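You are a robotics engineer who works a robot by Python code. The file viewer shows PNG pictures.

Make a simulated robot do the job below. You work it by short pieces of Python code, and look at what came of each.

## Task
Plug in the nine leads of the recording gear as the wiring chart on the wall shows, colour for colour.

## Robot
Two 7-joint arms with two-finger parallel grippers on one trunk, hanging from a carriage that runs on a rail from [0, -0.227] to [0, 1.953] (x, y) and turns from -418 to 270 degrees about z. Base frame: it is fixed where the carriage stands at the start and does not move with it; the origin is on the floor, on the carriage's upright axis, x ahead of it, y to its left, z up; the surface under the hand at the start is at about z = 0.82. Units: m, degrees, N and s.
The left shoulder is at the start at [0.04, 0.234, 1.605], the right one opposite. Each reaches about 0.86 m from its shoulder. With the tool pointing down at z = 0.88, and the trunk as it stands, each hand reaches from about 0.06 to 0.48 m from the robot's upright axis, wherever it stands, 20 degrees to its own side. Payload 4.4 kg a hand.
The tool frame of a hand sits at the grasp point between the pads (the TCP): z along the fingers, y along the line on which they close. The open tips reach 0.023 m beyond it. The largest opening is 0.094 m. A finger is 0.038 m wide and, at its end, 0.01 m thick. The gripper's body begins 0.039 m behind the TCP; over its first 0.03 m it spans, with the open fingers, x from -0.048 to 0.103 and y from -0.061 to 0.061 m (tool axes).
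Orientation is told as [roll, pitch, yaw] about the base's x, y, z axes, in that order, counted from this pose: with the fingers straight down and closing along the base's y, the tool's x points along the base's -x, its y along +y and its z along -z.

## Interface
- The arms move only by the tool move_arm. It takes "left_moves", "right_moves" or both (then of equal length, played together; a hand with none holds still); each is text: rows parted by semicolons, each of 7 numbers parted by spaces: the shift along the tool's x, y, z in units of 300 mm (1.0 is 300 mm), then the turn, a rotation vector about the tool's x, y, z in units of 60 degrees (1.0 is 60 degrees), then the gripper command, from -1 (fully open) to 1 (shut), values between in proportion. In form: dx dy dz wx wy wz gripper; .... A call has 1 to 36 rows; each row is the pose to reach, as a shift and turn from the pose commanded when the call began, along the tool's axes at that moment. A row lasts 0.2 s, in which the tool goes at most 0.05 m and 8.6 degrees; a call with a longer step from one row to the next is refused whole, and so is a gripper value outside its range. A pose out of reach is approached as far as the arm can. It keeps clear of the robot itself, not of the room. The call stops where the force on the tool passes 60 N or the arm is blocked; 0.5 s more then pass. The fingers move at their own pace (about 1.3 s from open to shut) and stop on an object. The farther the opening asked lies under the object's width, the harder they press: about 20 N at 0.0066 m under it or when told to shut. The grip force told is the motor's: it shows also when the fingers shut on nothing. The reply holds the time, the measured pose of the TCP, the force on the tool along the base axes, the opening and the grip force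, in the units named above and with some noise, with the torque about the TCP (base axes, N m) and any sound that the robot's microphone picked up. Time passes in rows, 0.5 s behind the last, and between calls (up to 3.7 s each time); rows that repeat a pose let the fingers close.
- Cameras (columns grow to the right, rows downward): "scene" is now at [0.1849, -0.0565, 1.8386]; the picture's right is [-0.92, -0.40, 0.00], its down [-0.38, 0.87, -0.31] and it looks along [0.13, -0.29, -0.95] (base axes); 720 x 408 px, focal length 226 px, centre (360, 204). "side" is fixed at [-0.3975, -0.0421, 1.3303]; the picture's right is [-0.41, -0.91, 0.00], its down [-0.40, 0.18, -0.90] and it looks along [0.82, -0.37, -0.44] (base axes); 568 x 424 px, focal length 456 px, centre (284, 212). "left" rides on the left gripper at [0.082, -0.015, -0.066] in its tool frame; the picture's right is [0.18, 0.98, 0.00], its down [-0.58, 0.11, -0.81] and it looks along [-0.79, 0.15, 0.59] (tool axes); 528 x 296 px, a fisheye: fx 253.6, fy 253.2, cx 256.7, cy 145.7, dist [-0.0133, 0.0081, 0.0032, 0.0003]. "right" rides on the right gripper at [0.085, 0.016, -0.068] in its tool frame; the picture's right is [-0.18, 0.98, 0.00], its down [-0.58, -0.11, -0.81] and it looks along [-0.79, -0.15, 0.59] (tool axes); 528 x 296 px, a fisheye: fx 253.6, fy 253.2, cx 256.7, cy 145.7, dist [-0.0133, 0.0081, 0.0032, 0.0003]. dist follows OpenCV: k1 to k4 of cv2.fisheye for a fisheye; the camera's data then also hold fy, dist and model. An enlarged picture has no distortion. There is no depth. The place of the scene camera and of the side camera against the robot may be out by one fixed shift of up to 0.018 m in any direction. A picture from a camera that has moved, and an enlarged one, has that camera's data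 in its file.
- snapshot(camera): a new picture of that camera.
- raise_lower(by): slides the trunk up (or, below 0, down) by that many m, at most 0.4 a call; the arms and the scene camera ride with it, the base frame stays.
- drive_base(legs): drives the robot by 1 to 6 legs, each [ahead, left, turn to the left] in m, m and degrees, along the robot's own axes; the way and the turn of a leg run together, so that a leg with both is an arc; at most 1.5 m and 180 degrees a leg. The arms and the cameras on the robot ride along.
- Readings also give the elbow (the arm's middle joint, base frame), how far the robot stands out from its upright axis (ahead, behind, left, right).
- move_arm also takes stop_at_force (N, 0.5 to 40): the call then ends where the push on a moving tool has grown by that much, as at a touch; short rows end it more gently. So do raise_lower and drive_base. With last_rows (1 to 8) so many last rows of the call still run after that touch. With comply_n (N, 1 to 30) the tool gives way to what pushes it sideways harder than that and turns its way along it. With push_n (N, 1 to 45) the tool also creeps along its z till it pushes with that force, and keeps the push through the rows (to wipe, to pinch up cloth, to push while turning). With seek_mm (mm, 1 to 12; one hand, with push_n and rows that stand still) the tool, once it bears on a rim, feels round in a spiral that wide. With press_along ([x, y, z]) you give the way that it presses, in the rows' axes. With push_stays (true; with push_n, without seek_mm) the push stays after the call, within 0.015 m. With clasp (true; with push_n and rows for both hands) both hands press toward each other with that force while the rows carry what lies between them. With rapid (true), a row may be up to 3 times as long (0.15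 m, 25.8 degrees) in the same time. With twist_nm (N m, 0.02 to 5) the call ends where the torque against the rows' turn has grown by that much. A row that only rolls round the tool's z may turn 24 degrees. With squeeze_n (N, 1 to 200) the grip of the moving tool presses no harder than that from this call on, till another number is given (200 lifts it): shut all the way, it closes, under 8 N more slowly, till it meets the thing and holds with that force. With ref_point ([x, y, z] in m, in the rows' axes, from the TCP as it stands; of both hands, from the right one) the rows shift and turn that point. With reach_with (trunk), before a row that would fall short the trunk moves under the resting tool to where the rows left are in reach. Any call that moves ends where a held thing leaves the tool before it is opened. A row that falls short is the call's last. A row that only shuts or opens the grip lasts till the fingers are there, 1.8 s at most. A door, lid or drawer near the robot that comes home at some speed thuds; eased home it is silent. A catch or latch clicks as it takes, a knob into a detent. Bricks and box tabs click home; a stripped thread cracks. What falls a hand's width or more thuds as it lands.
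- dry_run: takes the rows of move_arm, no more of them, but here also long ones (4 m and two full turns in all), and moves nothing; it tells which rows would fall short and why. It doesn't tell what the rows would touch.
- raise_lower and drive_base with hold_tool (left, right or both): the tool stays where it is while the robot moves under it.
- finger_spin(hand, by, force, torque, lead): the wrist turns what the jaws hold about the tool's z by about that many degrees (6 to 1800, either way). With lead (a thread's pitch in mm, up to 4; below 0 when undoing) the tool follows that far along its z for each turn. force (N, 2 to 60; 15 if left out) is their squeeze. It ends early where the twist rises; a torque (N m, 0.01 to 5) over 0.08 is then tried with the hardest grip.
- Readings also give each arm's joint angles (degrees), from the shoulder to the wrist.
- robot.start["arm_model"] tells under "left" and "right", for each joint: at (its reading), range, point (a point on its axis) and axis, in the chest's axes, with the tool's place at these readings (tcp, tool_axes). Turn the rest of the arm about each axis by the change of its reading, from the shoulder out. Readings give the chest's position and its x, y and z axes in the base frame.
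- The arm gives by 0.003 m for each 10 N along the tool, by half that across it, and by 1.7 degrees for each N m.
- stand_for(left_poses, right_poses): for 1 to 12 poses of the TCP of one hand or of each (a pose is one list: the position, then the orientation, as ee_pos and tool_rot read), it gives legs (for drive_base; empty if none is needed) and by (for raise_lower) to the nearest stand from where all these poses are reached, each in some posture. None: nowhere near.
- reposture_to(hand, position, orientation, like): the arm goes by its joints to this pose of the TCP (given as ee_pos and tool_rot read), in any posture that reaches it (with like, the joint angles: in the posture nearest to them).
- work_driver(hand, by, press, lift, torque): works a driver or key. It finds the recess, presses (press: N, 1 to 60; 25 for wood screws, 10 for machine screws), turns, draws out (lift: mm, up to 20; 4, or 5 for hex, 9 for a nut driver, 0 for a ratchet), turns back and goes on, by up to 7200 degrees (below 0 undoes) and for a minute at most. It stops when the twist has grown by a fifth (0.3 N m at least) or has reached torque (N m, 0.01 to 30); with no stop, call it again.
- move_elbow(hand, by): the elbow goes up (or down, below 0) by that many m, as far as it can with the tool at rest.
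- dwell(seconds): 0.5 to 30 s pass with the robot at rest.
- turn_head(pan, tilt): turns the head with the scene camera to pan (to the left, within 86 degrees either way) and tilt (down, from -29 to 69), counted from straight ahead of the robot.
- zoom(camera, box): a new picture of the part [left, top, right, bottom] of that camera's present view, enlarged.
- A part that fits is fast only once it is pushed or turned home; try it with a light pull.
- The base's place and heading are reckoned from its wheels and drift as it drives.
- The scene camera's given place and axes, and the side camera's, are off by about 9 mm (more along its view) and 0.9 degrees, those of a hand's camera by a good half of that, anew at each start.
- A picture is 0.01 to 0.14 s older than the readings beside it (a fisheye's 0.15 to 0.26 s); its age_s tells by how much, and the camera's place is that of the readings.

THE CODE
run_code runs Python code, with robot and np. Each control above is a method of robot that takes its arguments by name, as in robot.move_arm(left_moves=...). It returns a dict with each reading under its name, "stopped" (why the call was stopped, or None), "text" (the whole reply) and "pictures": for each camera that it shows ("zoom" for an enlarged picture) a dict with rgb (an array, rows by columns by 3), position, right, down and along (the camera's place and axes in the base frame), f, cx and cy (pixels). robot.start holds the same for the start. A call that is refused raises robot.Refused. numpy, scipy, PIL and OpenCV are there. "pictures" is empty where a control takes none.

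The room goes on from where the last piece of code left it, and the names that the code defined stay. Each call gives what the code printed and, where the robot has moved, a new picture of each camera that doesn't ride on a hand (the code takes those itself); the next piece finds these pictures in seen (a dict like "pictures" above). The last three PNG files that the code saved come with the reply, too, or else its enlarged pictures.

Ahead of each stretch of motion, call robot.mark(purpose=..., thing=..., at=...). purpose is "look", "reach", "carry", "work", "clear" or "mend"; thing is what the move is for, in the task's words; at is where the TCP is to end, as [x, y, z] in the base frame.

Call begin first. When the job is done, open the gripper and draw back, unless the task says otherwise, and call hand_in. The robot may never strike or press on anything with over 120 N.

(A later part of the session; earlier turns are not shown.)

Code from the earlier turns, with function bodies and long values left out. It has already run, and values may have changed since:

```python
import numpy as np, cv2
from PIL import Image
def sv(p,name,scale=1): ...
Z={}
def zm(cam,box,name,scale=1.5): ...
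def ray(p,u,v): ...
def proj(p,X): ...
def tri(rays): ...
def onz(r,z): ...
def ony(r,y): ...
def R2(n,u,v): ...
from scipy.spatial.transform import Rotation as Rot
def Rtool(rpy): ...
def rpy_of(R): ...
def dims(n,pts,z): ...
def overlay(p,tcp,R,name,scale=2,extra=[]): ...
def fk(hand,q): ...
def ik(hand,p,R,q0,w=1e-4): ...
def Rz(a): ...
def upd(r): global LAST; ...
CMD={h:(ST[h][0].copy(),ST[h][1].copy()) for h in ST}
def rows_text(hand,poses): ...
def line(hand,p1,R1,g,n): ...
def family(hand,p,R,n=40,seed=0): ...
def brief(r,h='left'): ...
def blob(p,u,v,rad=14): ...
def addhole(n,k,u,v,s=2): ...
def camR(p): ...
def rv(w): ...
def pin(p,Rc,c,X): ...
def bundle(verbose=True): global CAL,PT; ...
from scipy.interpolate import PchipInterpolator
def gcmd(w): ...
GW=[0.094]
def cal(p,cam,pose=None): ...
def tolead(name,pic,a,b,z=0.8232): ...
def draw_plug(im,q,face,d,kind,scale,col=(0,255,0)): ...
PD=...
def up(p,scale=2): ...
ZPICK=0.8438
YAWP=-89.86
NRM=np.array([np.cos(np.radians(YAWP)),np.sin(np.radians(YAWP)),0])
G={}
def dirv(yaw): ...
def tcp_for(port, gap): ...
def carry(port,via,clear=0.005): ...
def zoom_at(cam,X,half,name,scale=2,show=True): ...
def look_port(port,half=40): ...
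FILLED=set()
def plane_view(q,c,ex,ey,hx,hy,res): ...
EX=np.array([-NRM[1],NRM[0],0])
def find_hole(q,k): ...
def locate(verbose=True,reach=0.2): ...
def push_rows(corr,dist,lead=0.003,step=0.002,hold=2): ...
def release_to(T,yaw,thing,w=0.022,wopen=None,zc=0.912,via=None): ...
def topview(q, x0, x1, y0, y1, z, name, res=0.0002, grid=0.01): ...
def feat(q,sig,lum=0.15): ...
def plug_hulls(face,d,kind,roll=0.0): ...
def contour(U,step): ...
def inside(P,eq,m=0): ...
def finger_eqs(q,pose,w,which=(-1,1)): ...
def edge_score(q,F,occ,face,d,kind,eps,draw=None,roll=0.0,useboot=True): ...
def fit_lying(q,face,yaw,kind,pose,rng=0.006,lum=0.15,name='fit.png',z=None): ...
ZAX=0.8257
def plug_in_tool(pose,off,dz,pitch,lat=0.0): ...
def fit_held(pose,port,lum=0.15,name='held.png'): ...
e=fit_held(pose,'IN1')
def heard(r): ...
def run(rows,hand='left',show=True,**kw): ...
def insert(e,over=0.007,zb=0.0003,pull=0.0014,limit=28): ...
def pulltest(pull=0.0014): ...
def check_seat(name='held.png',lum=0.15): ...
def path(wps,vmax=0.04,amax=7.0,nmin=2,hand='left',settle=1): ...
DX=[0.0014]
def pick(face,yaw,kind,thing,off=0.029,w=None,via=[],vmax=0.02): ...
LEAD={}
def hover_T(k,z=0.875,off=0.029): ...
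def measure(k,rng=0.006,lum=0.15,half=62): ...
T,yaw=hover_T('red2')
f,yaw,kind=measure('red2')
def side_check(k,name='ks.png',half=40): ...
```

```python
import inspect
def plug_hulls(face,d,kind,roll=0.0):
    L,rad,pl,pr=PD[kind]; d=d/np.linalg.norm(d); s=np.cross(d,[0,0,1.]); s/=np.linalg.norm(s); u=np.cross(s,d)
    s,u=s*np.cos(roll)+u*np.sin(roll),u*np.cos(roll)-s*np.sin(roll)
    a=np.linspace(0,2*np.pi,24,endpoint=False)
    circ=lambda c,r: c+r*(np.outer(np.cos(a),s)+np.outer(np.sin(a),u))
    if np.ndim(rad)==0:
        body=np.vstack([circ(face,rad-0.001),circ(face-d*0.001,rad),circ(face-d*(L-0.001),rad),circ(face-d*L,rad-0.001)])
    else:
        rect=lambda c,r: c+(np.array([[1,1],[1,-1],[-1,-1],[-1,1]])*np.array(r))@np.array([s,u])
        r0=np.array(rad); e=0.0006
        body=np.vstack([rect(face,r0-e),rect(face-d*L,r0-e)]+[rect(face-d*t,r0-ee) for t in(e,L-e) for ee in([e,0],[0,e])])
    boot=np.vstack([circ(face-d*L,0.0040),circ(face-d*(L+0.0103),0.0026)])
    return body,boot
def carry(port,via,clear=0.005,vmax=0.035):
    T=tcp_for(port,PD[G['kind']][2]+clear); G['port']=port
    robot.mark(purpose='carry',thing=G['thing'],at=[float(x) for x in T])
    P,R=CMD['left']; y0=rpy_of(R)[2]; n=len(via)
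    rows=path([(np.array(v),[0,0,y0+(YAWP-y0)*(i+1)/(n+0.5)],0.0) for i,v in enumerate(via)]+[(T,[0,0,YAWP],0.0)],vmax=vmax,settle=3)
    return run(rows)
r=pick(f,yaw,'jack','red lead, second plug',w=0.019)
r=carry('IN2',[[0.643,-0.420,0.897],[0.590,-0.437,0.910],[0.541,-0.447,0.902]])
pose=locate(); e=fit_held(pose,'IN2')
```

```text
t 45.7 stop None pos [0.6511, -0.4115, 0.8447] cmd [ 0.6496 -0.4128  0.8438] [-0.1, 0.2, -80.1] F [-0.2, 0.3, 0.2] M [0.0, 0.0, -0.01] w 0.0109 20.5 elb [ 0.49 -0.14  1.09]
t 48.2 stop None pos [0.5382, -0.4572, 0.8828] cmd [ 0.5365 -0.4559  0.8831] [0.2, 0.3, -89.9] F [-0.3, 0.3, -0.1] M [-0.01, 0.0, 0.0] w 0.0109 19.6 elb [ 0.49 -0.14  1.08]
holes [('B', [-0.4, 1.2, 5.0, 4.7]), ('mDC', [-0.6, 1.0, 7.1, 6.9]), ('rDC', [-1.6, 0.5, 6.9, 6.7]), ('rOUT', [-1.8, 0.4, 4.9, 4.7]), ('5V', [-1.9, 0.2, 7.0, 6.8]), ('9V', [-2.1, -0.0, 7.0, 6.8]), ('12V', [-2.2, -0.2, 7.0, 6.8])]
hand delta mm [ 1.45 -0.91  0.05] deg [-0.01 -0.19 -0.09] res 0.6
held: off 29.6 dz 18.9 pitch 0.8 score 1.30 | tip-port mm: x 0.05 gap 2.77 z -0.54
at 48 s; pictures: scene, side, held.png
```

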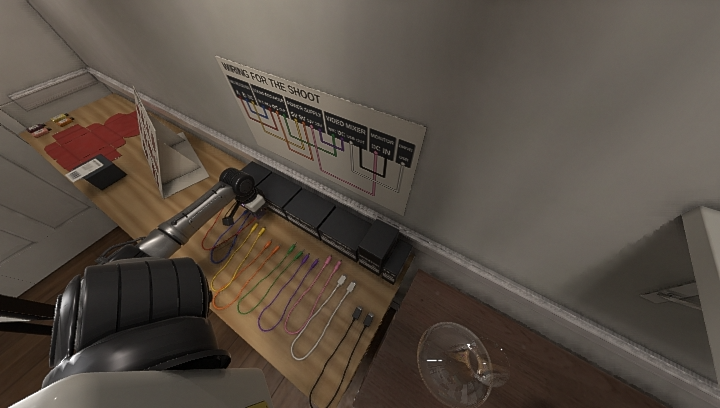

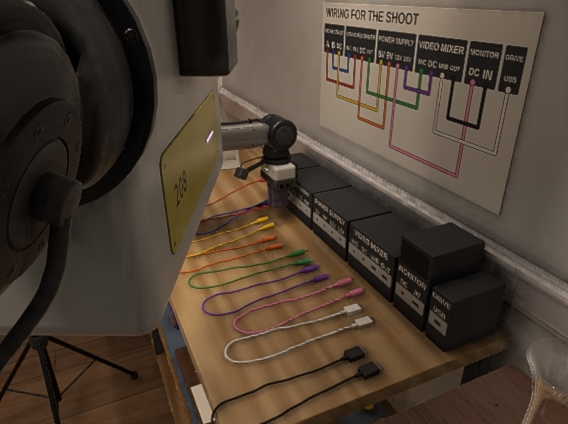

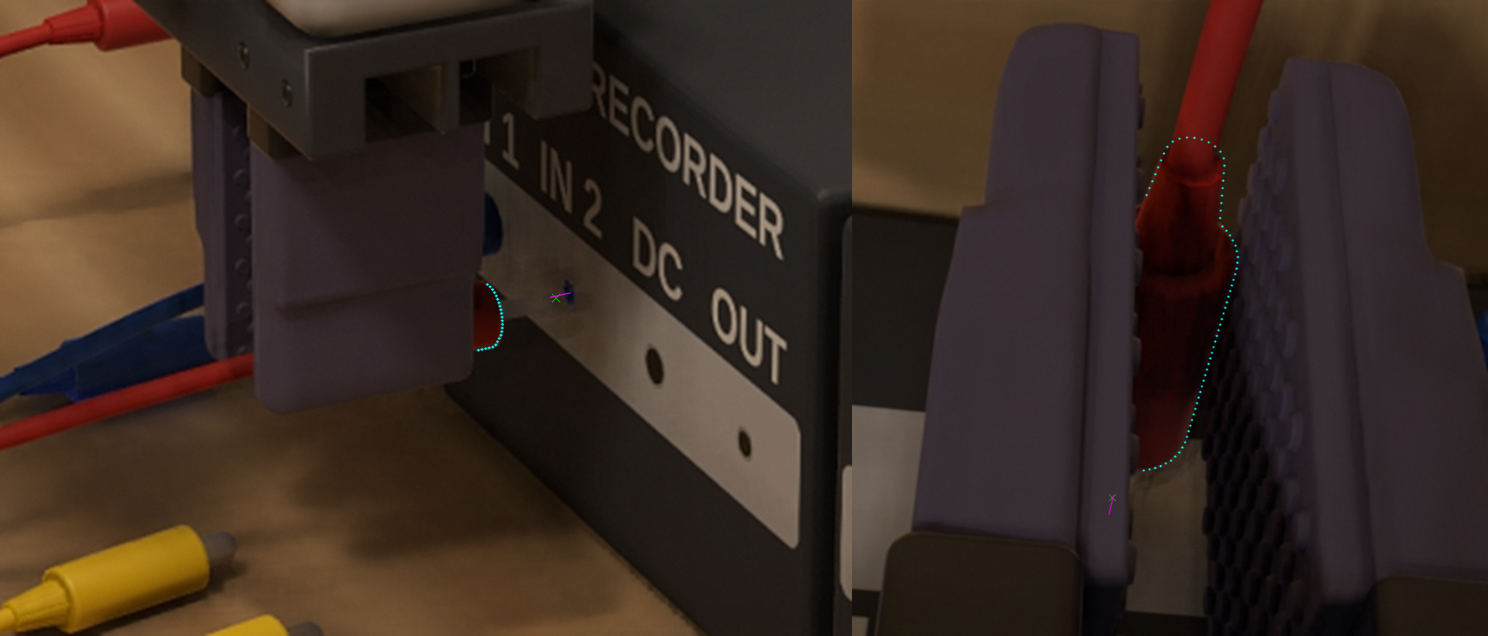

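```python
r=insert(e,over=0.0075,pull=0.0008)
pose=check_seat()
sv(robot.snapshot(camera='left')['pictures']['left'],'l.png',2)
z=robot.zoom(camera='scene',box=[170,165,370,305])['pictures']['zoom']; sv(z,'kc.png',1.5)
```

```text
t 51.0 stop None pos [0.536, -0.4734, 0.8839] cmd [ 0.5365 -0.4792  0.8839] [0.0, 0.7, -89.9] F [-0.5, 12.6, 4.3] M [0.06, 0.02, 0.01] w 0.0109 20.4 elb [ 0.49 -0.16  1.08]
  >> ['heard: snap']
t 52.1 stop None pos [0.5359, -0.4731, 0.8835] cmd [ 0.5365 -0.4709  0.8839] [0.3, 0.2, -89.9] F [2.4, -5.4, -2.1] M [0.06, -0.08, 0.08] w 0.0109 19.7 elb [ 0.49 -0.15  1.08]
holes [('B', [0.8, 1.9, 5.0, 4.7]), ('mDC', [0.4, 1.8, 7.1, 6.9]), ('rDC', [-1.7, 1.2, 7.0, 6.8]), ('rOUT', [-2.4, 1.1, 5.0, 4.8]), ('5V', [-3.3, 0.8, 7.1, 6.9]), ('9V', [-4.1, 0.6, 7.1, 7.0])]
hand delta mm [ 1.27 -2.2  -0.26] deg [-0.01 -0.3   0.06] res 0.4
held: off 29.5 dz 18.5 pitch 1.8 score 1.27 | tip-port mm: x -0.04 gap -13.41 z 0.60
face gap mm -0.4
at 52 s; pictures: scene, side, held.png, l.png, kc.png
```

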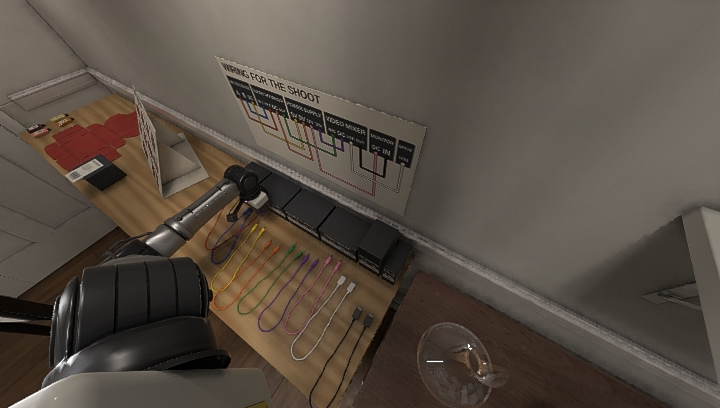

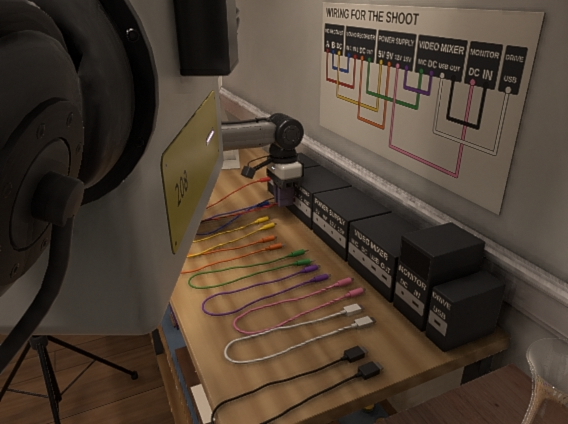

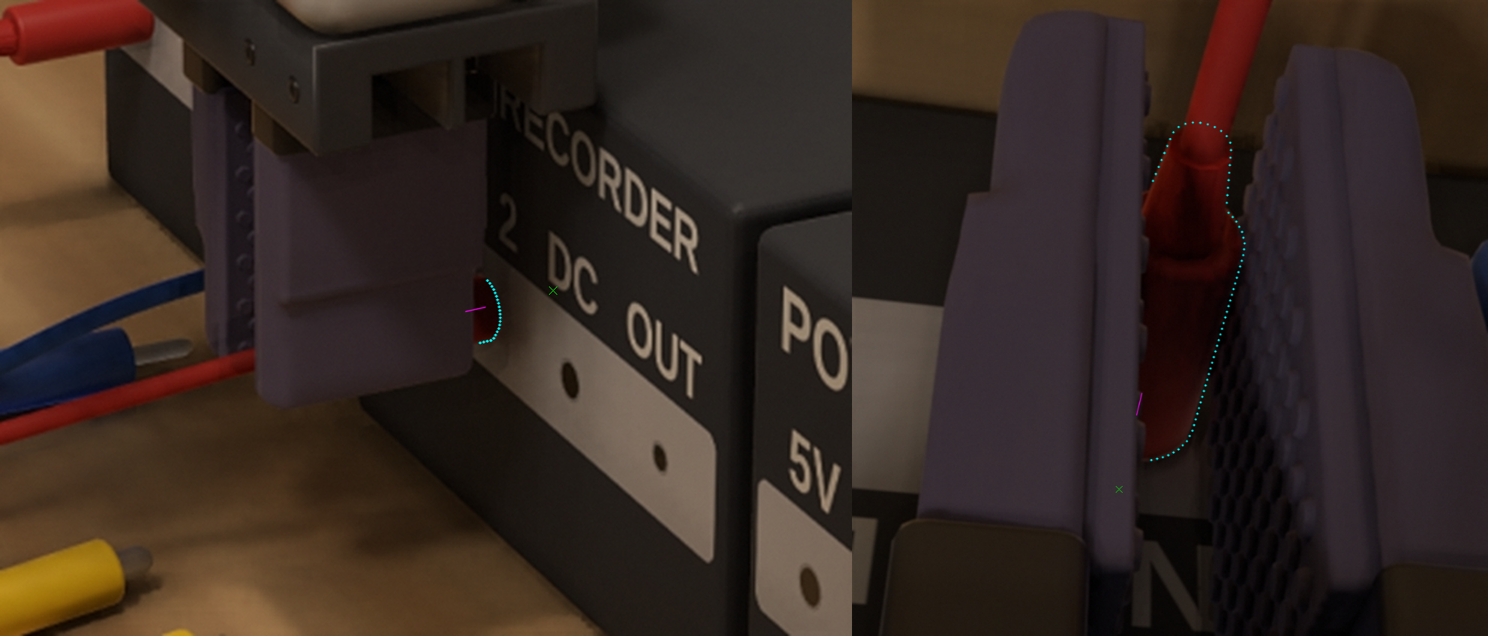

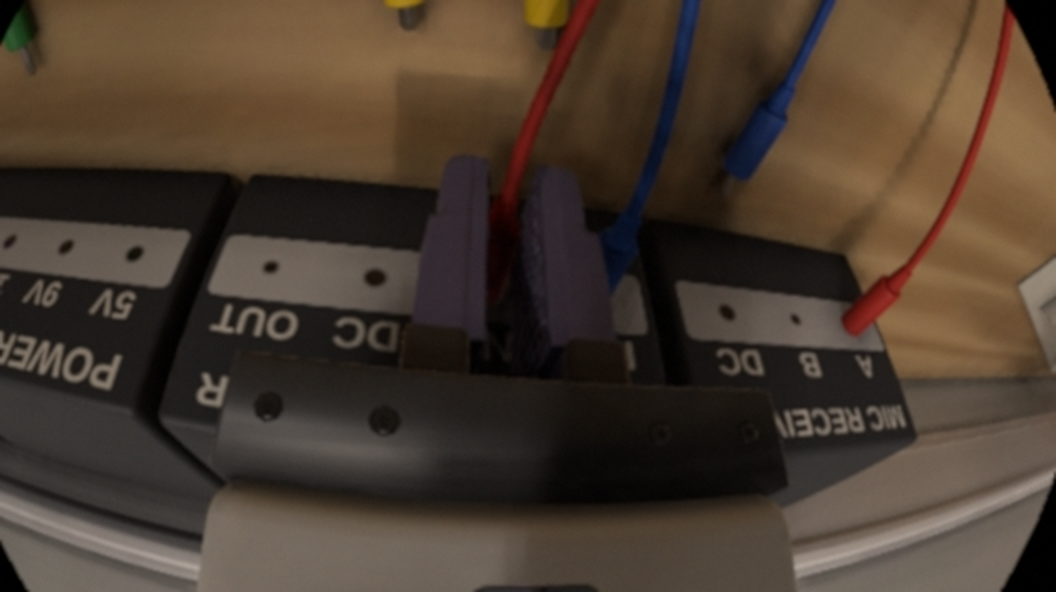

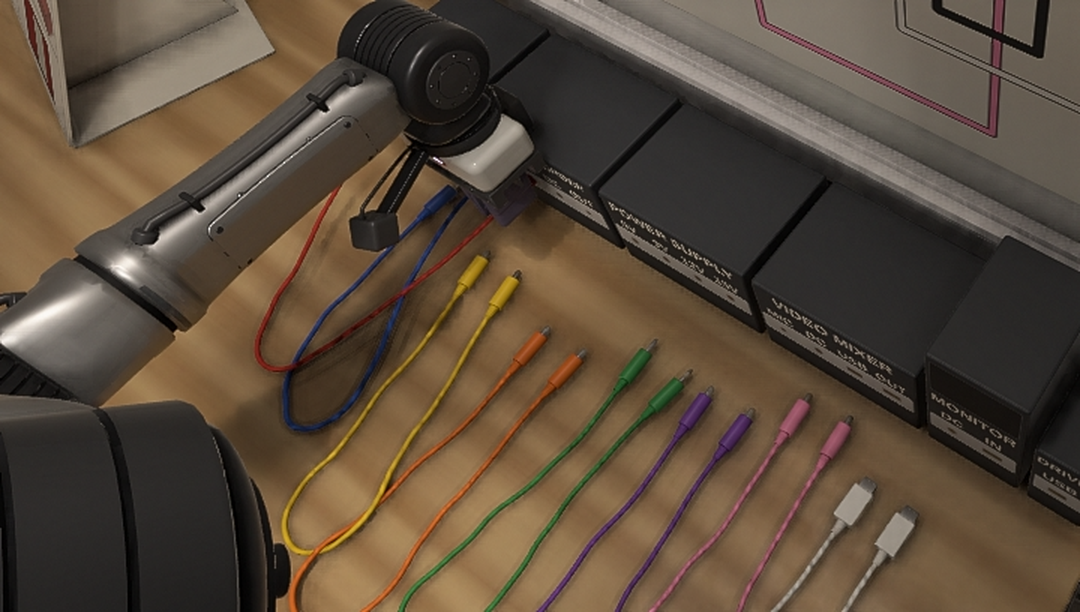

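```python
f,yaw,kind=measure('blue1',rng=0.009,half=50)
side_check('blue1',half=36)
```

```text
holes [('B', [0.8, 1.9, 5.0, 4.7]), ('mDC', [0.4, 1.8, 7.1, 6.9]), ('rDC', [-1.7, 1.2, 7.0, 6.8]), ('rOUT', [-2.4, 1.1, 5.0, 4.8]), ('5V', [-3.3, 0.8, 7.1, 6.9]), ('9V', [-4.1, 0.6, 7.1, 7.0])]
hand delta mm [ 1.28 -2.2  -0.26] deg [-0.01 -0.3   0.06] res 0.4
lying fit: face [ 0.6232 -0.4686  0.8257] yaw -90.1 shift [ 0.3 -3.2 -3.6] score 0.583
at 52 s; pictures: fit.png, ks.png
```

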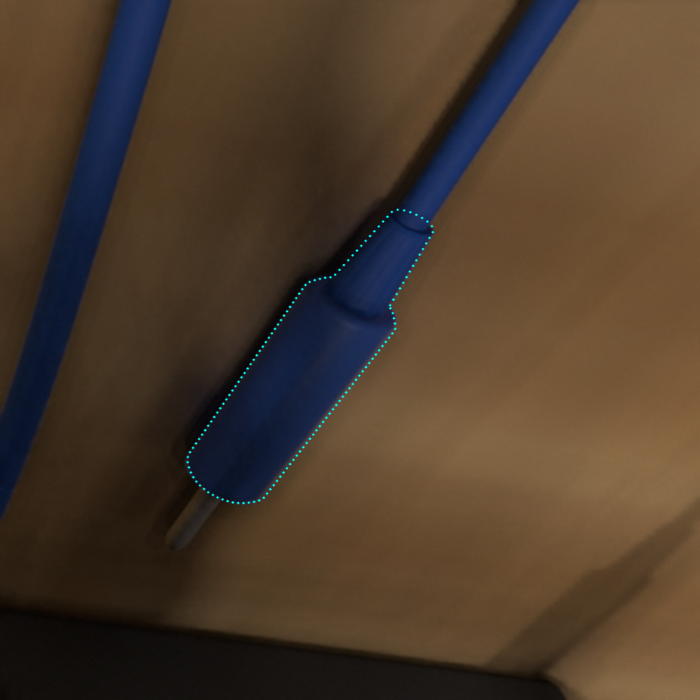

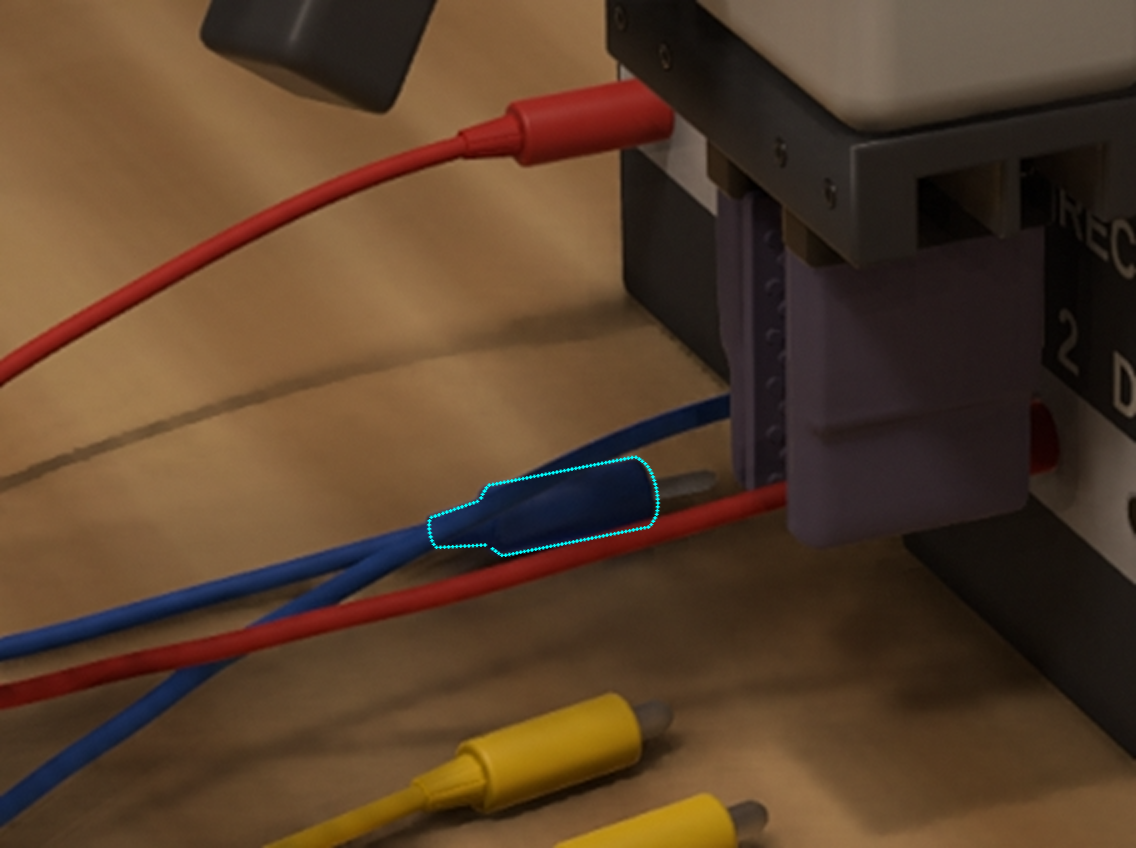

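```python
def let_go(wopen=None,zc=0.912):
    P,R=CMD['left']; wopen=wopen or (G['w']+0.009)
    robot.mark(purpose='clear',thing=G['thing'],at=[float(x) for x in P+[0,0.005,zc-0.008-P[2]]])
    FILLED.add(G['port'])
    run([(P,R,gcmd(wopen))],show=False)
    return [(np.array([P[0],P[1]+0.004,zc-0.008]),R,wopen)]
def goto_pick(k,thing,w=0.020,off=0.029,zc=0.912,first=None,sweep=None):
    f,yaw,kind=LEAD[k]; T=f-dirv(yaw)*off; T[0]-=DX[0]; rp=[0,0,yaw]
    via=let_go(zc=zc) if first is None else first
    P=CMD['left'][0]
    S=T+[sweep or 0,0,0]
    mid=(P+S)/2; 
    if np.linalg.norm((S-P)[:2])>0.05: via+=[(np.array([mid[0],mid[1],zc+0.003]),[0,0,(yaw+rpy_of(CMD['left'][1])[2])/2],w)]
    via+=[(np.array([S[0],S[1],zc-0.012]),rp,w),(np.array([S[0],S[1],0.872]),rp,w)]
    if sweep: via+=[(np.array([S[0],S[1],0.8595]),rp,w),(np.array([T[0],T[1],0.8585]),rp,w),(np.array([T[0],T[1],0.856]),rp,w)]
    return pick(f,yaw,kind,thing,off=off,w=w,via=via,vmax=0.035)
r=goto_pick('blue1','blue lead, second plug')
r=carry('B',[[0.632,-0.442,0.868],[0.655,-0.448,0.883]])
pose=locate(reach=0.25); e=fit_held(pose,'B')
```

```text
t 57.1 stop None pos [0.6233, -0.4395, 0.8442] cmd [ 0.6218 -0.4396  0.8438] [-0.1, 0.2, -90.1] F [0.4, 0.4, -0.4] M [0.0, 0.0, -0.01] w 0.011 19.9 elb [ 0.5  -0.15  1.08]
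t 58.8 stop None pos [0.6575, -0.4548, 0.8824] cmd [ 0.6573 -0.4555  0.8831] [-0.1, 0.2, -90.1] F [0.1, -0.4, -0.2] M [-0.01, 0.02, -0.01] w 0.011 20.2 elb [ 0.51 -0.17  1.11]
holes [('mDC', [-1.1, 0.1, 6.9, 6.8]), ('rDC', [-0.8, -0.2, 6.9, 6.8]), ('rOUT', [-0.7, -0.2, 4.8, 4.7])]
hand delta mm [1.07 0.08 0.13] deg [-0.   -0.07 -0.05] res 0.2
held: off 28.1 dz 18.8 pitch 0.3 score 1.13 | tip-port mm: x -0.35 gap 5.28 z -0.46
at 59 s; pictures: scene, side, held.png
```

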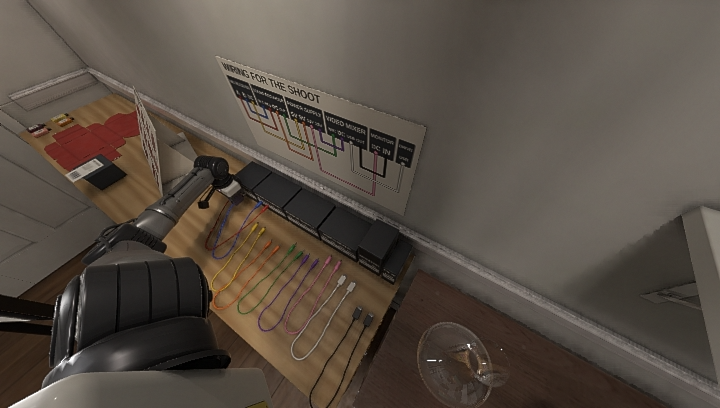

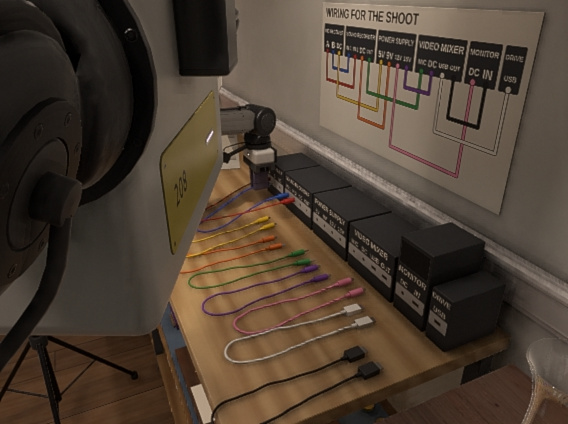

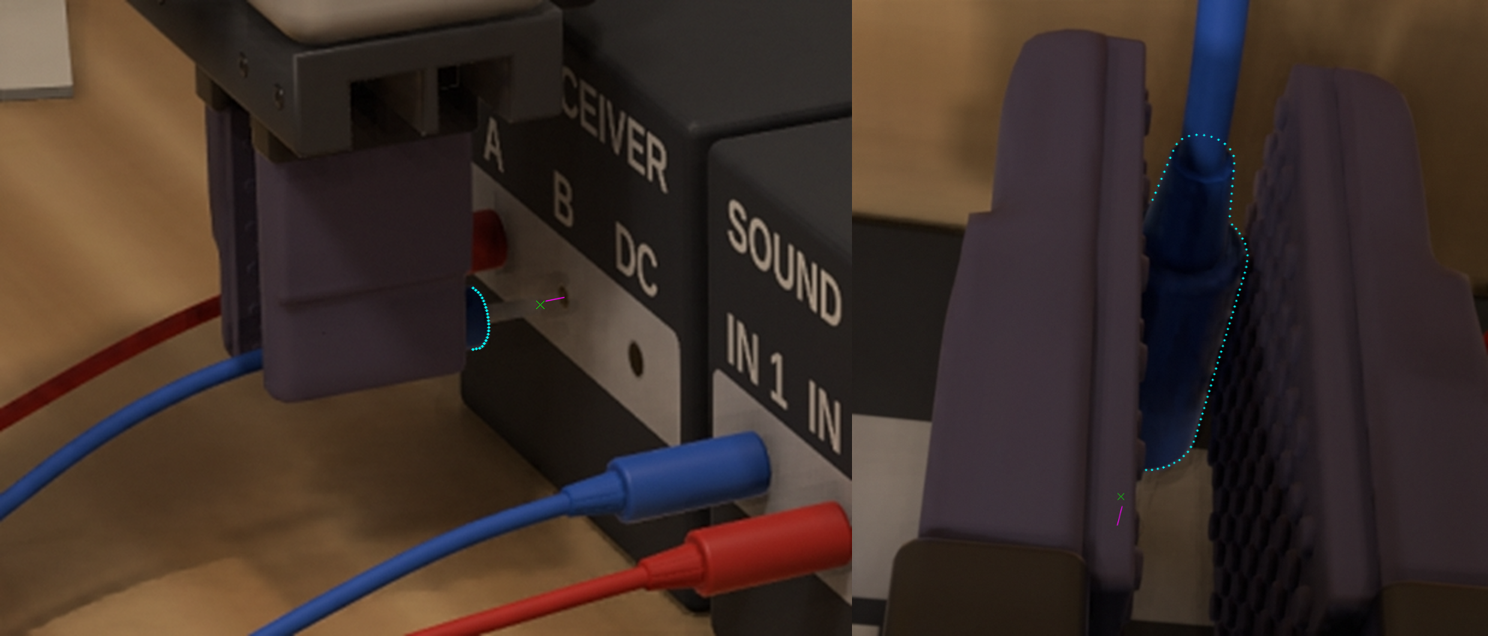

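```python
zoom_at('left',[0.55,-0.42,0.84],70,'y1',show=False); qy=cal(Z['y1'],'left',pose); sv(qy,'y1.png',2)
r=insert(e,over=0.0085,pull=0.0003)
pose=check_seat()
qs=zoom_at('side',[0.55,-0.42,0.84],50,'y2')
```

```text
t 61.8 stop None pos [0.6585, -0.4741, 0.884] cmd [ 0.6577 -0.4823  0.8839] [-0.1, 1.0, -90.0] F [-0.4, 15.2, 3.8] M [0.1, 0.0, 0.01] w 0.011 20.0 elb [ 0.51 -0.19  1.11]
  >> ['heard: snap']
t 62.9 stop None pos [0.6584, -0.4739, 0.8837] cmd [ 0.6577 -0.4735  0.8839] [0.1, 0.5, -89.8] F [3.1, -0.9, -3.6] M [0.16, -0.1, 0.11] w 0.011 19.9 elb [ 0.51 -0.19  1.11]
holes [('mDC', [-1.1, 0.3, 7.0, 6.6]), ('rDC', [-2.2, -0.1, 7.0, 6.7])]
hand delta mm [ 0.92 -0.93 -0.4 ] deg [-0.   -0.17  0.05] res 0.3
held: off 27.9 dz 18.4 pitch 2.0 score 1.10 | tip-port mm: x -0.04 gap -13.45 z 0.54
face gap mm -0.5
at 63 s; pictures: scene, side, y1.png, held.png, y2.png
```

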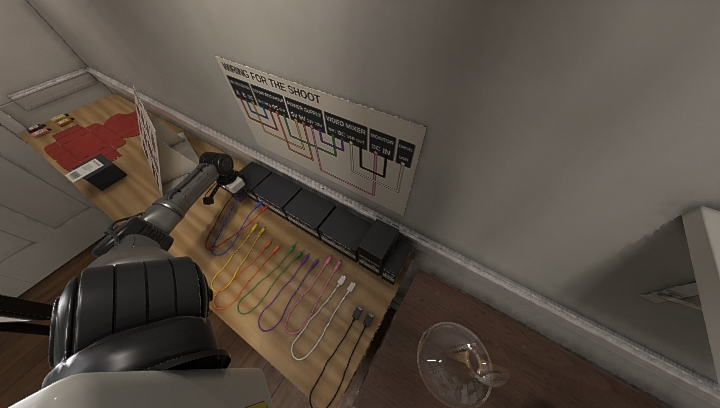

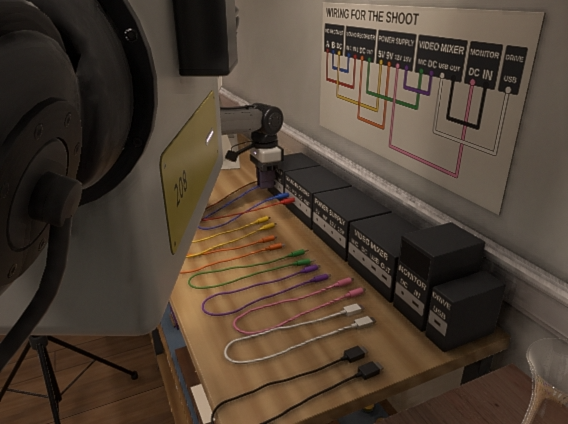

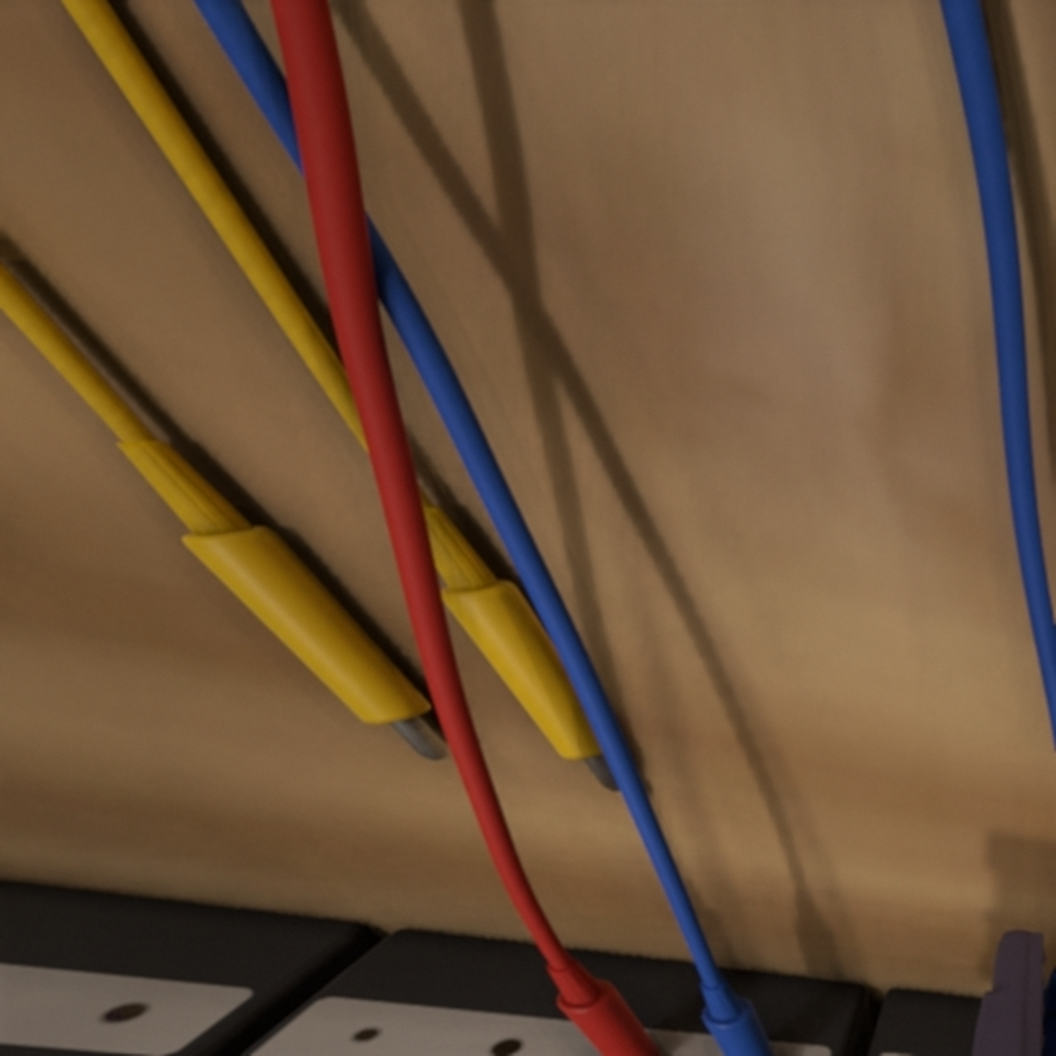

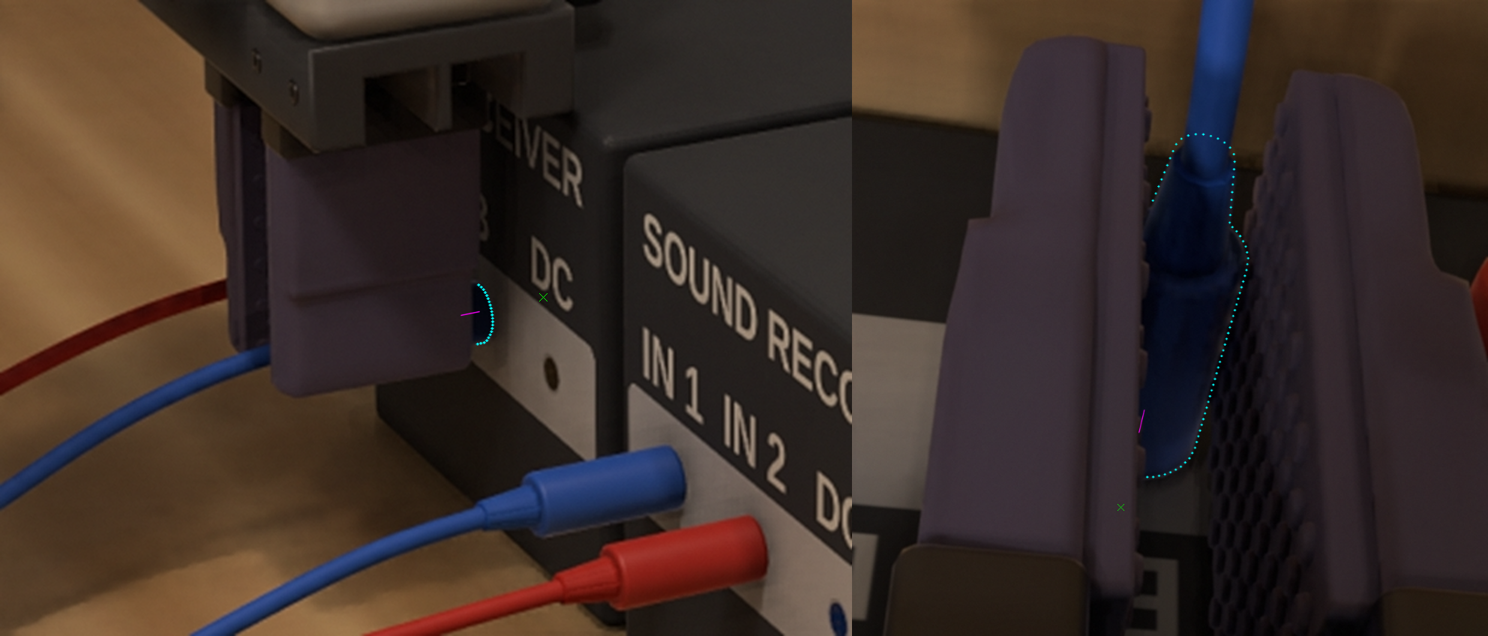

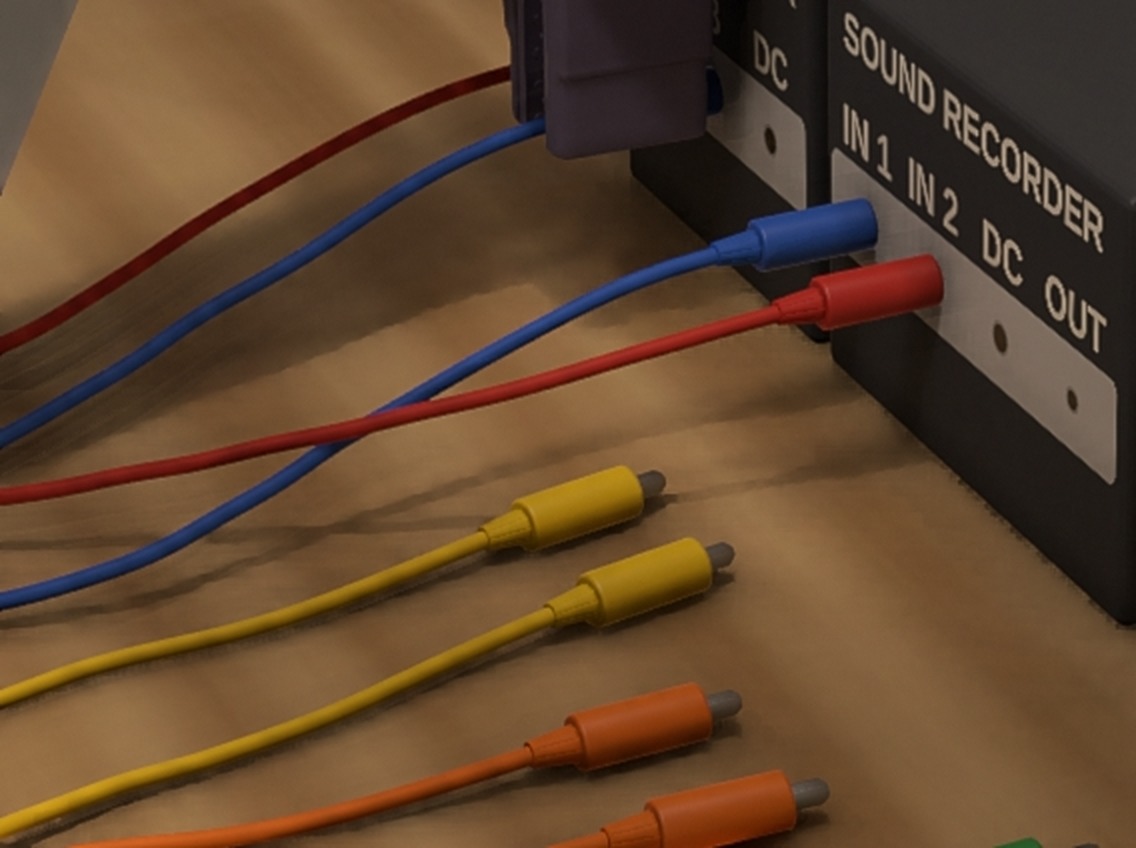

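```python
def cable3d(qa,A,qb,B,s=2):
    A=np.array(A,float)/s;B=np.array(B,float)/s
    t=np.r_[0,np.cumsum(np.linalg.norm(np.diff(B,axis=0),axis=1))]; Bi=PchipInterpolator(t,B)(np.linspace(0,t[-1],300)); out=[]
    for a in A:
        ra=ray(qa,*a); c=[tri([ra,ray(qb,*b)]) for b in Bi]; i=int(np.argmin([e[0] for X,e in c])); out.append(np.r_[c[i][0],c[i][1][0]])
    return np.array(out)
print(cable3d(qs,[(775,312),(700,335),(600,364),(500,393),(400,417),(300,441)],qy,[(555,960),(510,880),(465,770),(435,660),(405,520),(365,370),(330,200),(300,0)]))
print(cable3d(qs,[(712,257),(600,297),(500,350),(400,405),(300,467)],qy,[(710,985),(670,890),(620,760),(560,630),(480,470),(390,280),(300,150),(215,0)]))
f,yaw,kind=LEAD['yel1']; f,yaw=fit_lying(qy,f,yaw,kind,pose,rng=0.003); 
f2,yaw2=fit_lying(qs,f,yaw,kind,pose,rng=0.003,name='fit2.png'); LEAD['yel1']=((f+f2)/2,yaw,kind)
f,yaw,kind=LEAD['yel2']; f,yaw=fit_lying(qy,f,yaw,kind,pose,rng=0.003,name=None)
```

```text
[[ 0.5374 -0.4632  0.8646  0.0005]
 [ 0.5386 -0.446   0.8623  0.    ]
 [ 0.5419 -0.4235  0.8583  0.0001]
 [ 0.5474 -0.4021  0.8533  0.    ]
 [ 0.5541 -0.3812  0.8489  0.    ]
 [ 0.5611 -0.3604  0.8443  0.    ]]
[[ 0.5708 -0.4629  0.8644  0.0002]
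 [ 0.5703 -0.4355  0.8603  0.0001]
 [ 0.568  -0.4102  0.8532  0.0001]
 [ 0.5635 -0.3846  0.8469  0.    ]
 [ 0.556  -0.3583  0.8407  0.    ]]
lying fit: face [ 0.5377 -0.4316  0.8257] yaw -89.6 shift [ -4.9  -0.5 -11. ] score 0.37
lying fit: face [ 0.5437 -0.4303  0.8257] yaw -77.4 shift [ 6.   1.3 12.2] score 0.588
lying fit: face [ 0.5054 -0.4302  0.8257] yaw -78.1 shift [ 0.6  0.7 -0.8] score 0.424
at 63 s; pictures: fit.png, fit2.png
```

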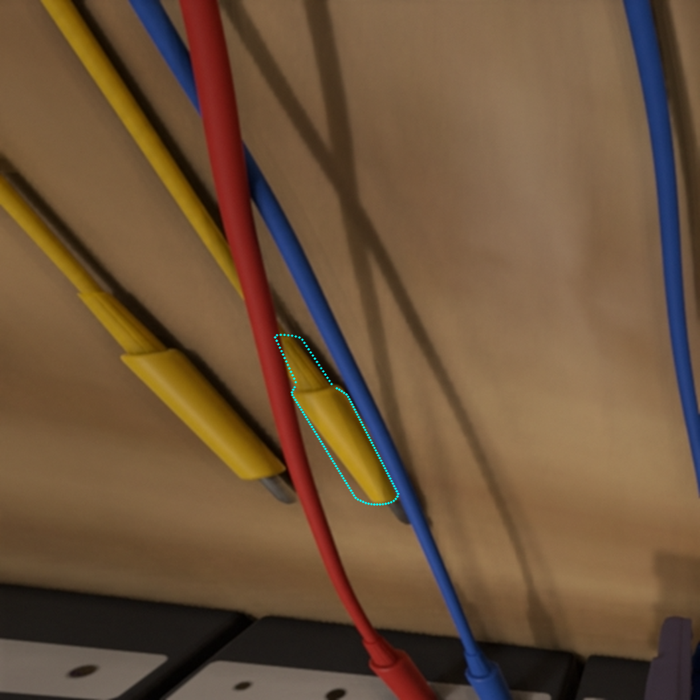

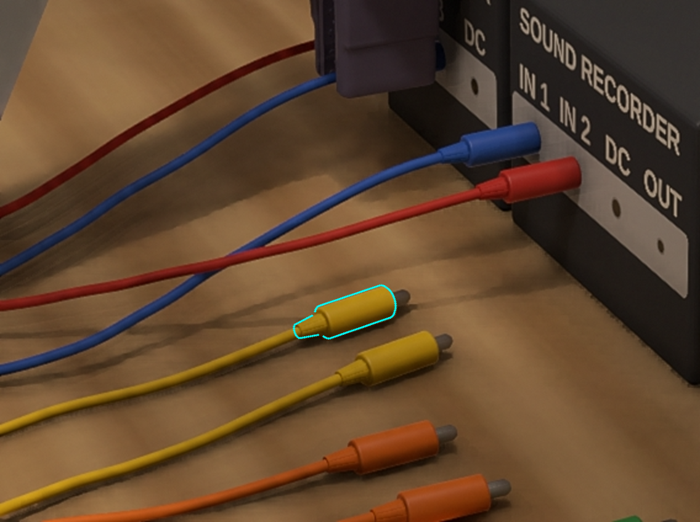

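```python
LEAD['yel1']=(np.array([0.5430,-0.4306,ZAX]),-78.0,'dc')
def goto_sweep(k,thing,sweep,w=0.019,off=0.030,zc=0.912,zs=0.863,first=None,wdown=None):
    f,yaw,kind=LEAD[k]; T=f-dirv(yaw)*off; T[0]-=DX[0]; rp=[0,0,yaw]; wdown=wdown or w
    via=let_go(zc=zc) if first is None else first
    P=CMD['left'][0]; S=T+[sweep,0,0]; mid=(P+S)/2
    if np.linalg.norm((S-P)[:2])>0.05: via+=[(np.array([mid[0],mid[1],zc+0.003]),[0,0,(yaw+rpy_of(CMD['left'][1])[2])/2],wdown)]
    via+=[(np.array([S[0],S[1],zc-0.008]),rp,wdown),(np.array([S[0],S[1],0.885]),rp,wdown),(np.array([S[0],S[1],zs+0.003]),rp,wdown),(np.array([S[0]-sweep*0.15,S[1],zs]),rp,wdown),(np.array([T[0],T[1],zs]),rp,w)]
    robot.mark(purpose='reach',thing=thing,at=[float(T[0]),float(T[1]),ZPICK])
    return run(path(via,vmax=0.035,settle=1))
r=goto_sweep('yel1','yellow lead, first plug',-0.025)
f,yaw,kind=measure('yel1',rng=0.003)
side_check('yel1',half=45)
```

```text
t 67.3 stop None pos [0.537, -0.4016, 0.8641] cmd [ 0.5354 -0.4013  0.863 ] [-0.1, 0.2, -78.2] F [0.2, -0.7, -0.2] M [0.0, -0.04, -0.01] w 0.0199 0.1 elb [ 0.46 -0.08  1.07]
holes [('5V', [2.7, 0.2, 6.9, 6.8]), ('9V', [2.8, 0.3, 6.9, 6.8])]
hand delta mm [-2.2   0.29  0.33] deg [-0.03  0.04 -0.13] res 0.4
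lying fit: face [ 0.5421 -0.4307  0.8257] yaw -79.3 shift [-0.9 -0.1 -1.3] score 0.627
at 67 s; pictures: scene, side, fit.png, ks.png
```

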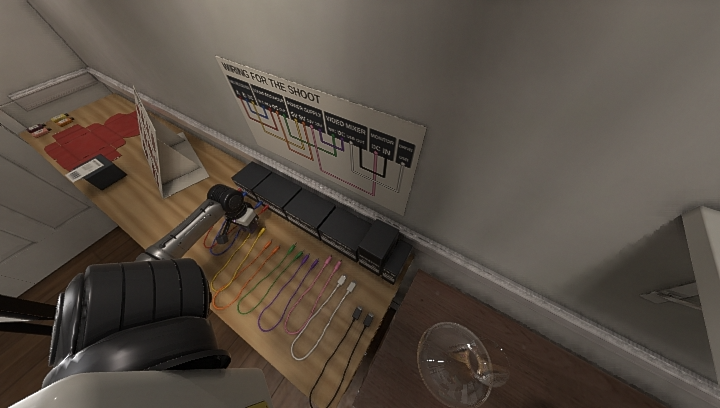

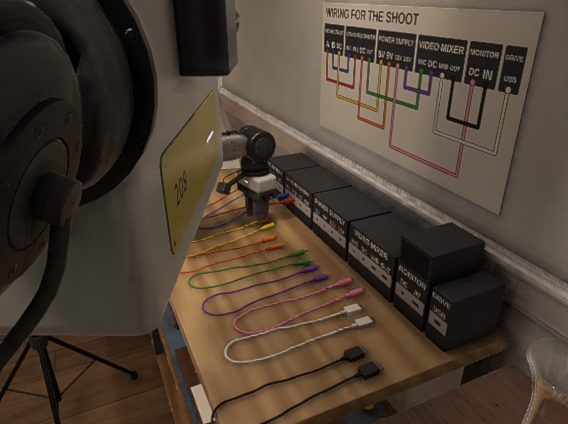

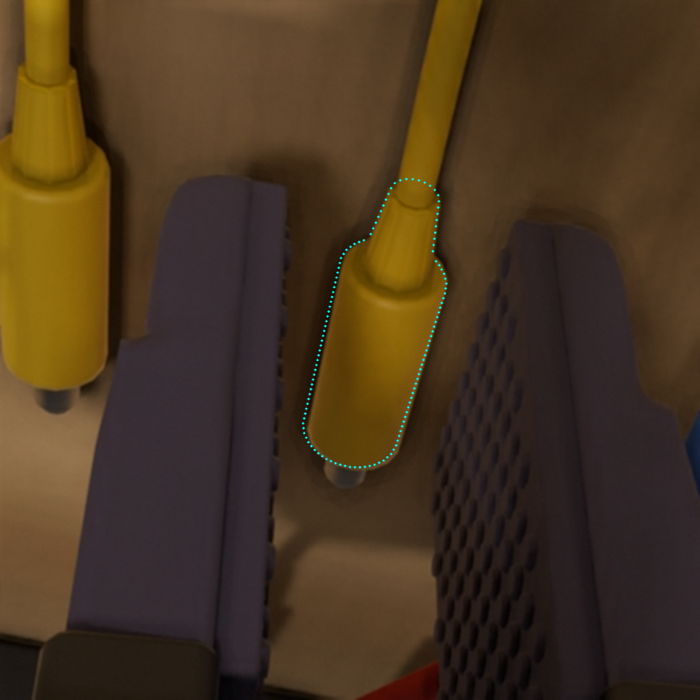

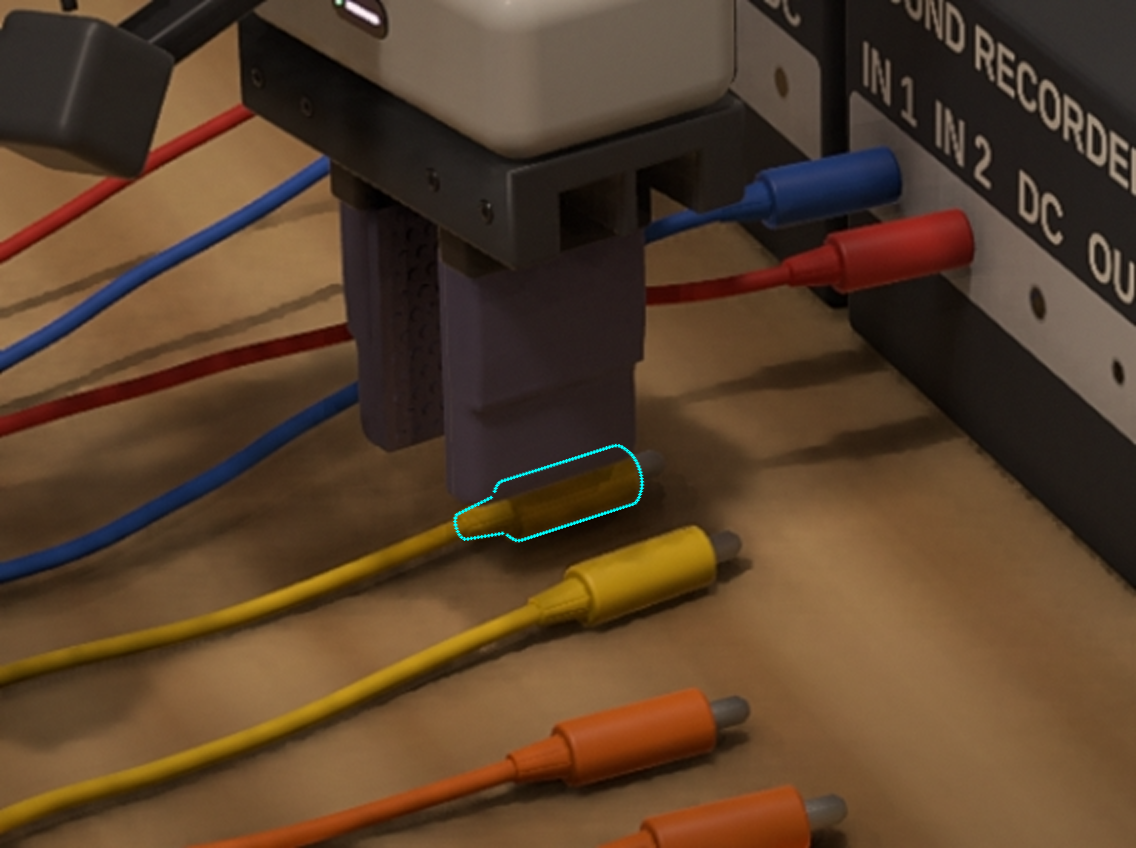

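```python
r=pick((f+LEAD['yel1'][0])/2+[0.0004,0,0],-78.6,'dc','yellow lead, first plug',off=0.030); G['dz']=0.0185; G['dx']=-0.0011
r=carry('mDC',[[0.529,-0.402,0.872],[0.536,-0.410,0.903],[0.585,-0.435,0.913],[0.621,-0.451,0.903]])
pose=locate(reach=0.26); e=fit_held(pose,'mDC')
```

```text
t 68.8 stop None pos [0.5372, -0.401, 0.8442] cmd [ 0.5352 -0.4013  0.8438] [0.0, 0.4, -78.6] F [-0.1, 0.3, 0.7] M [-0.02, 0.01, 0.01] w 0.0109 20.0 elb [ 0.46 -0.09  1.06]
t 71.5 stop None pos [0.6216, -0.4597, 0.8843] cmd [ 0.6236 -0.4591  0.8835] [0.2, 0.1, -89.9] F [-0.1, 0.3, -0.7] M [-0.01, 0.01, -0.02] w 0.0109 19.6 elb [ 0.51 -0.16  1.1 ]
holes [('rDC', [-0.2, -0.3, 6.9, 6.8]), ('rOUT', [-0.4, -0.3, 4.9, 4.7])]
hand delta mm [ 0.05 -0.13 -0.34] deg [ 0.01 -0.05  0.04] res 0.3
held: off 29.2 dz 17.6 pitch 2.1 score 1.43 | tip-port mm: x -1.01 gap 4.94 z 0.91
at 72 s; pictures: scene, side, held.png
```

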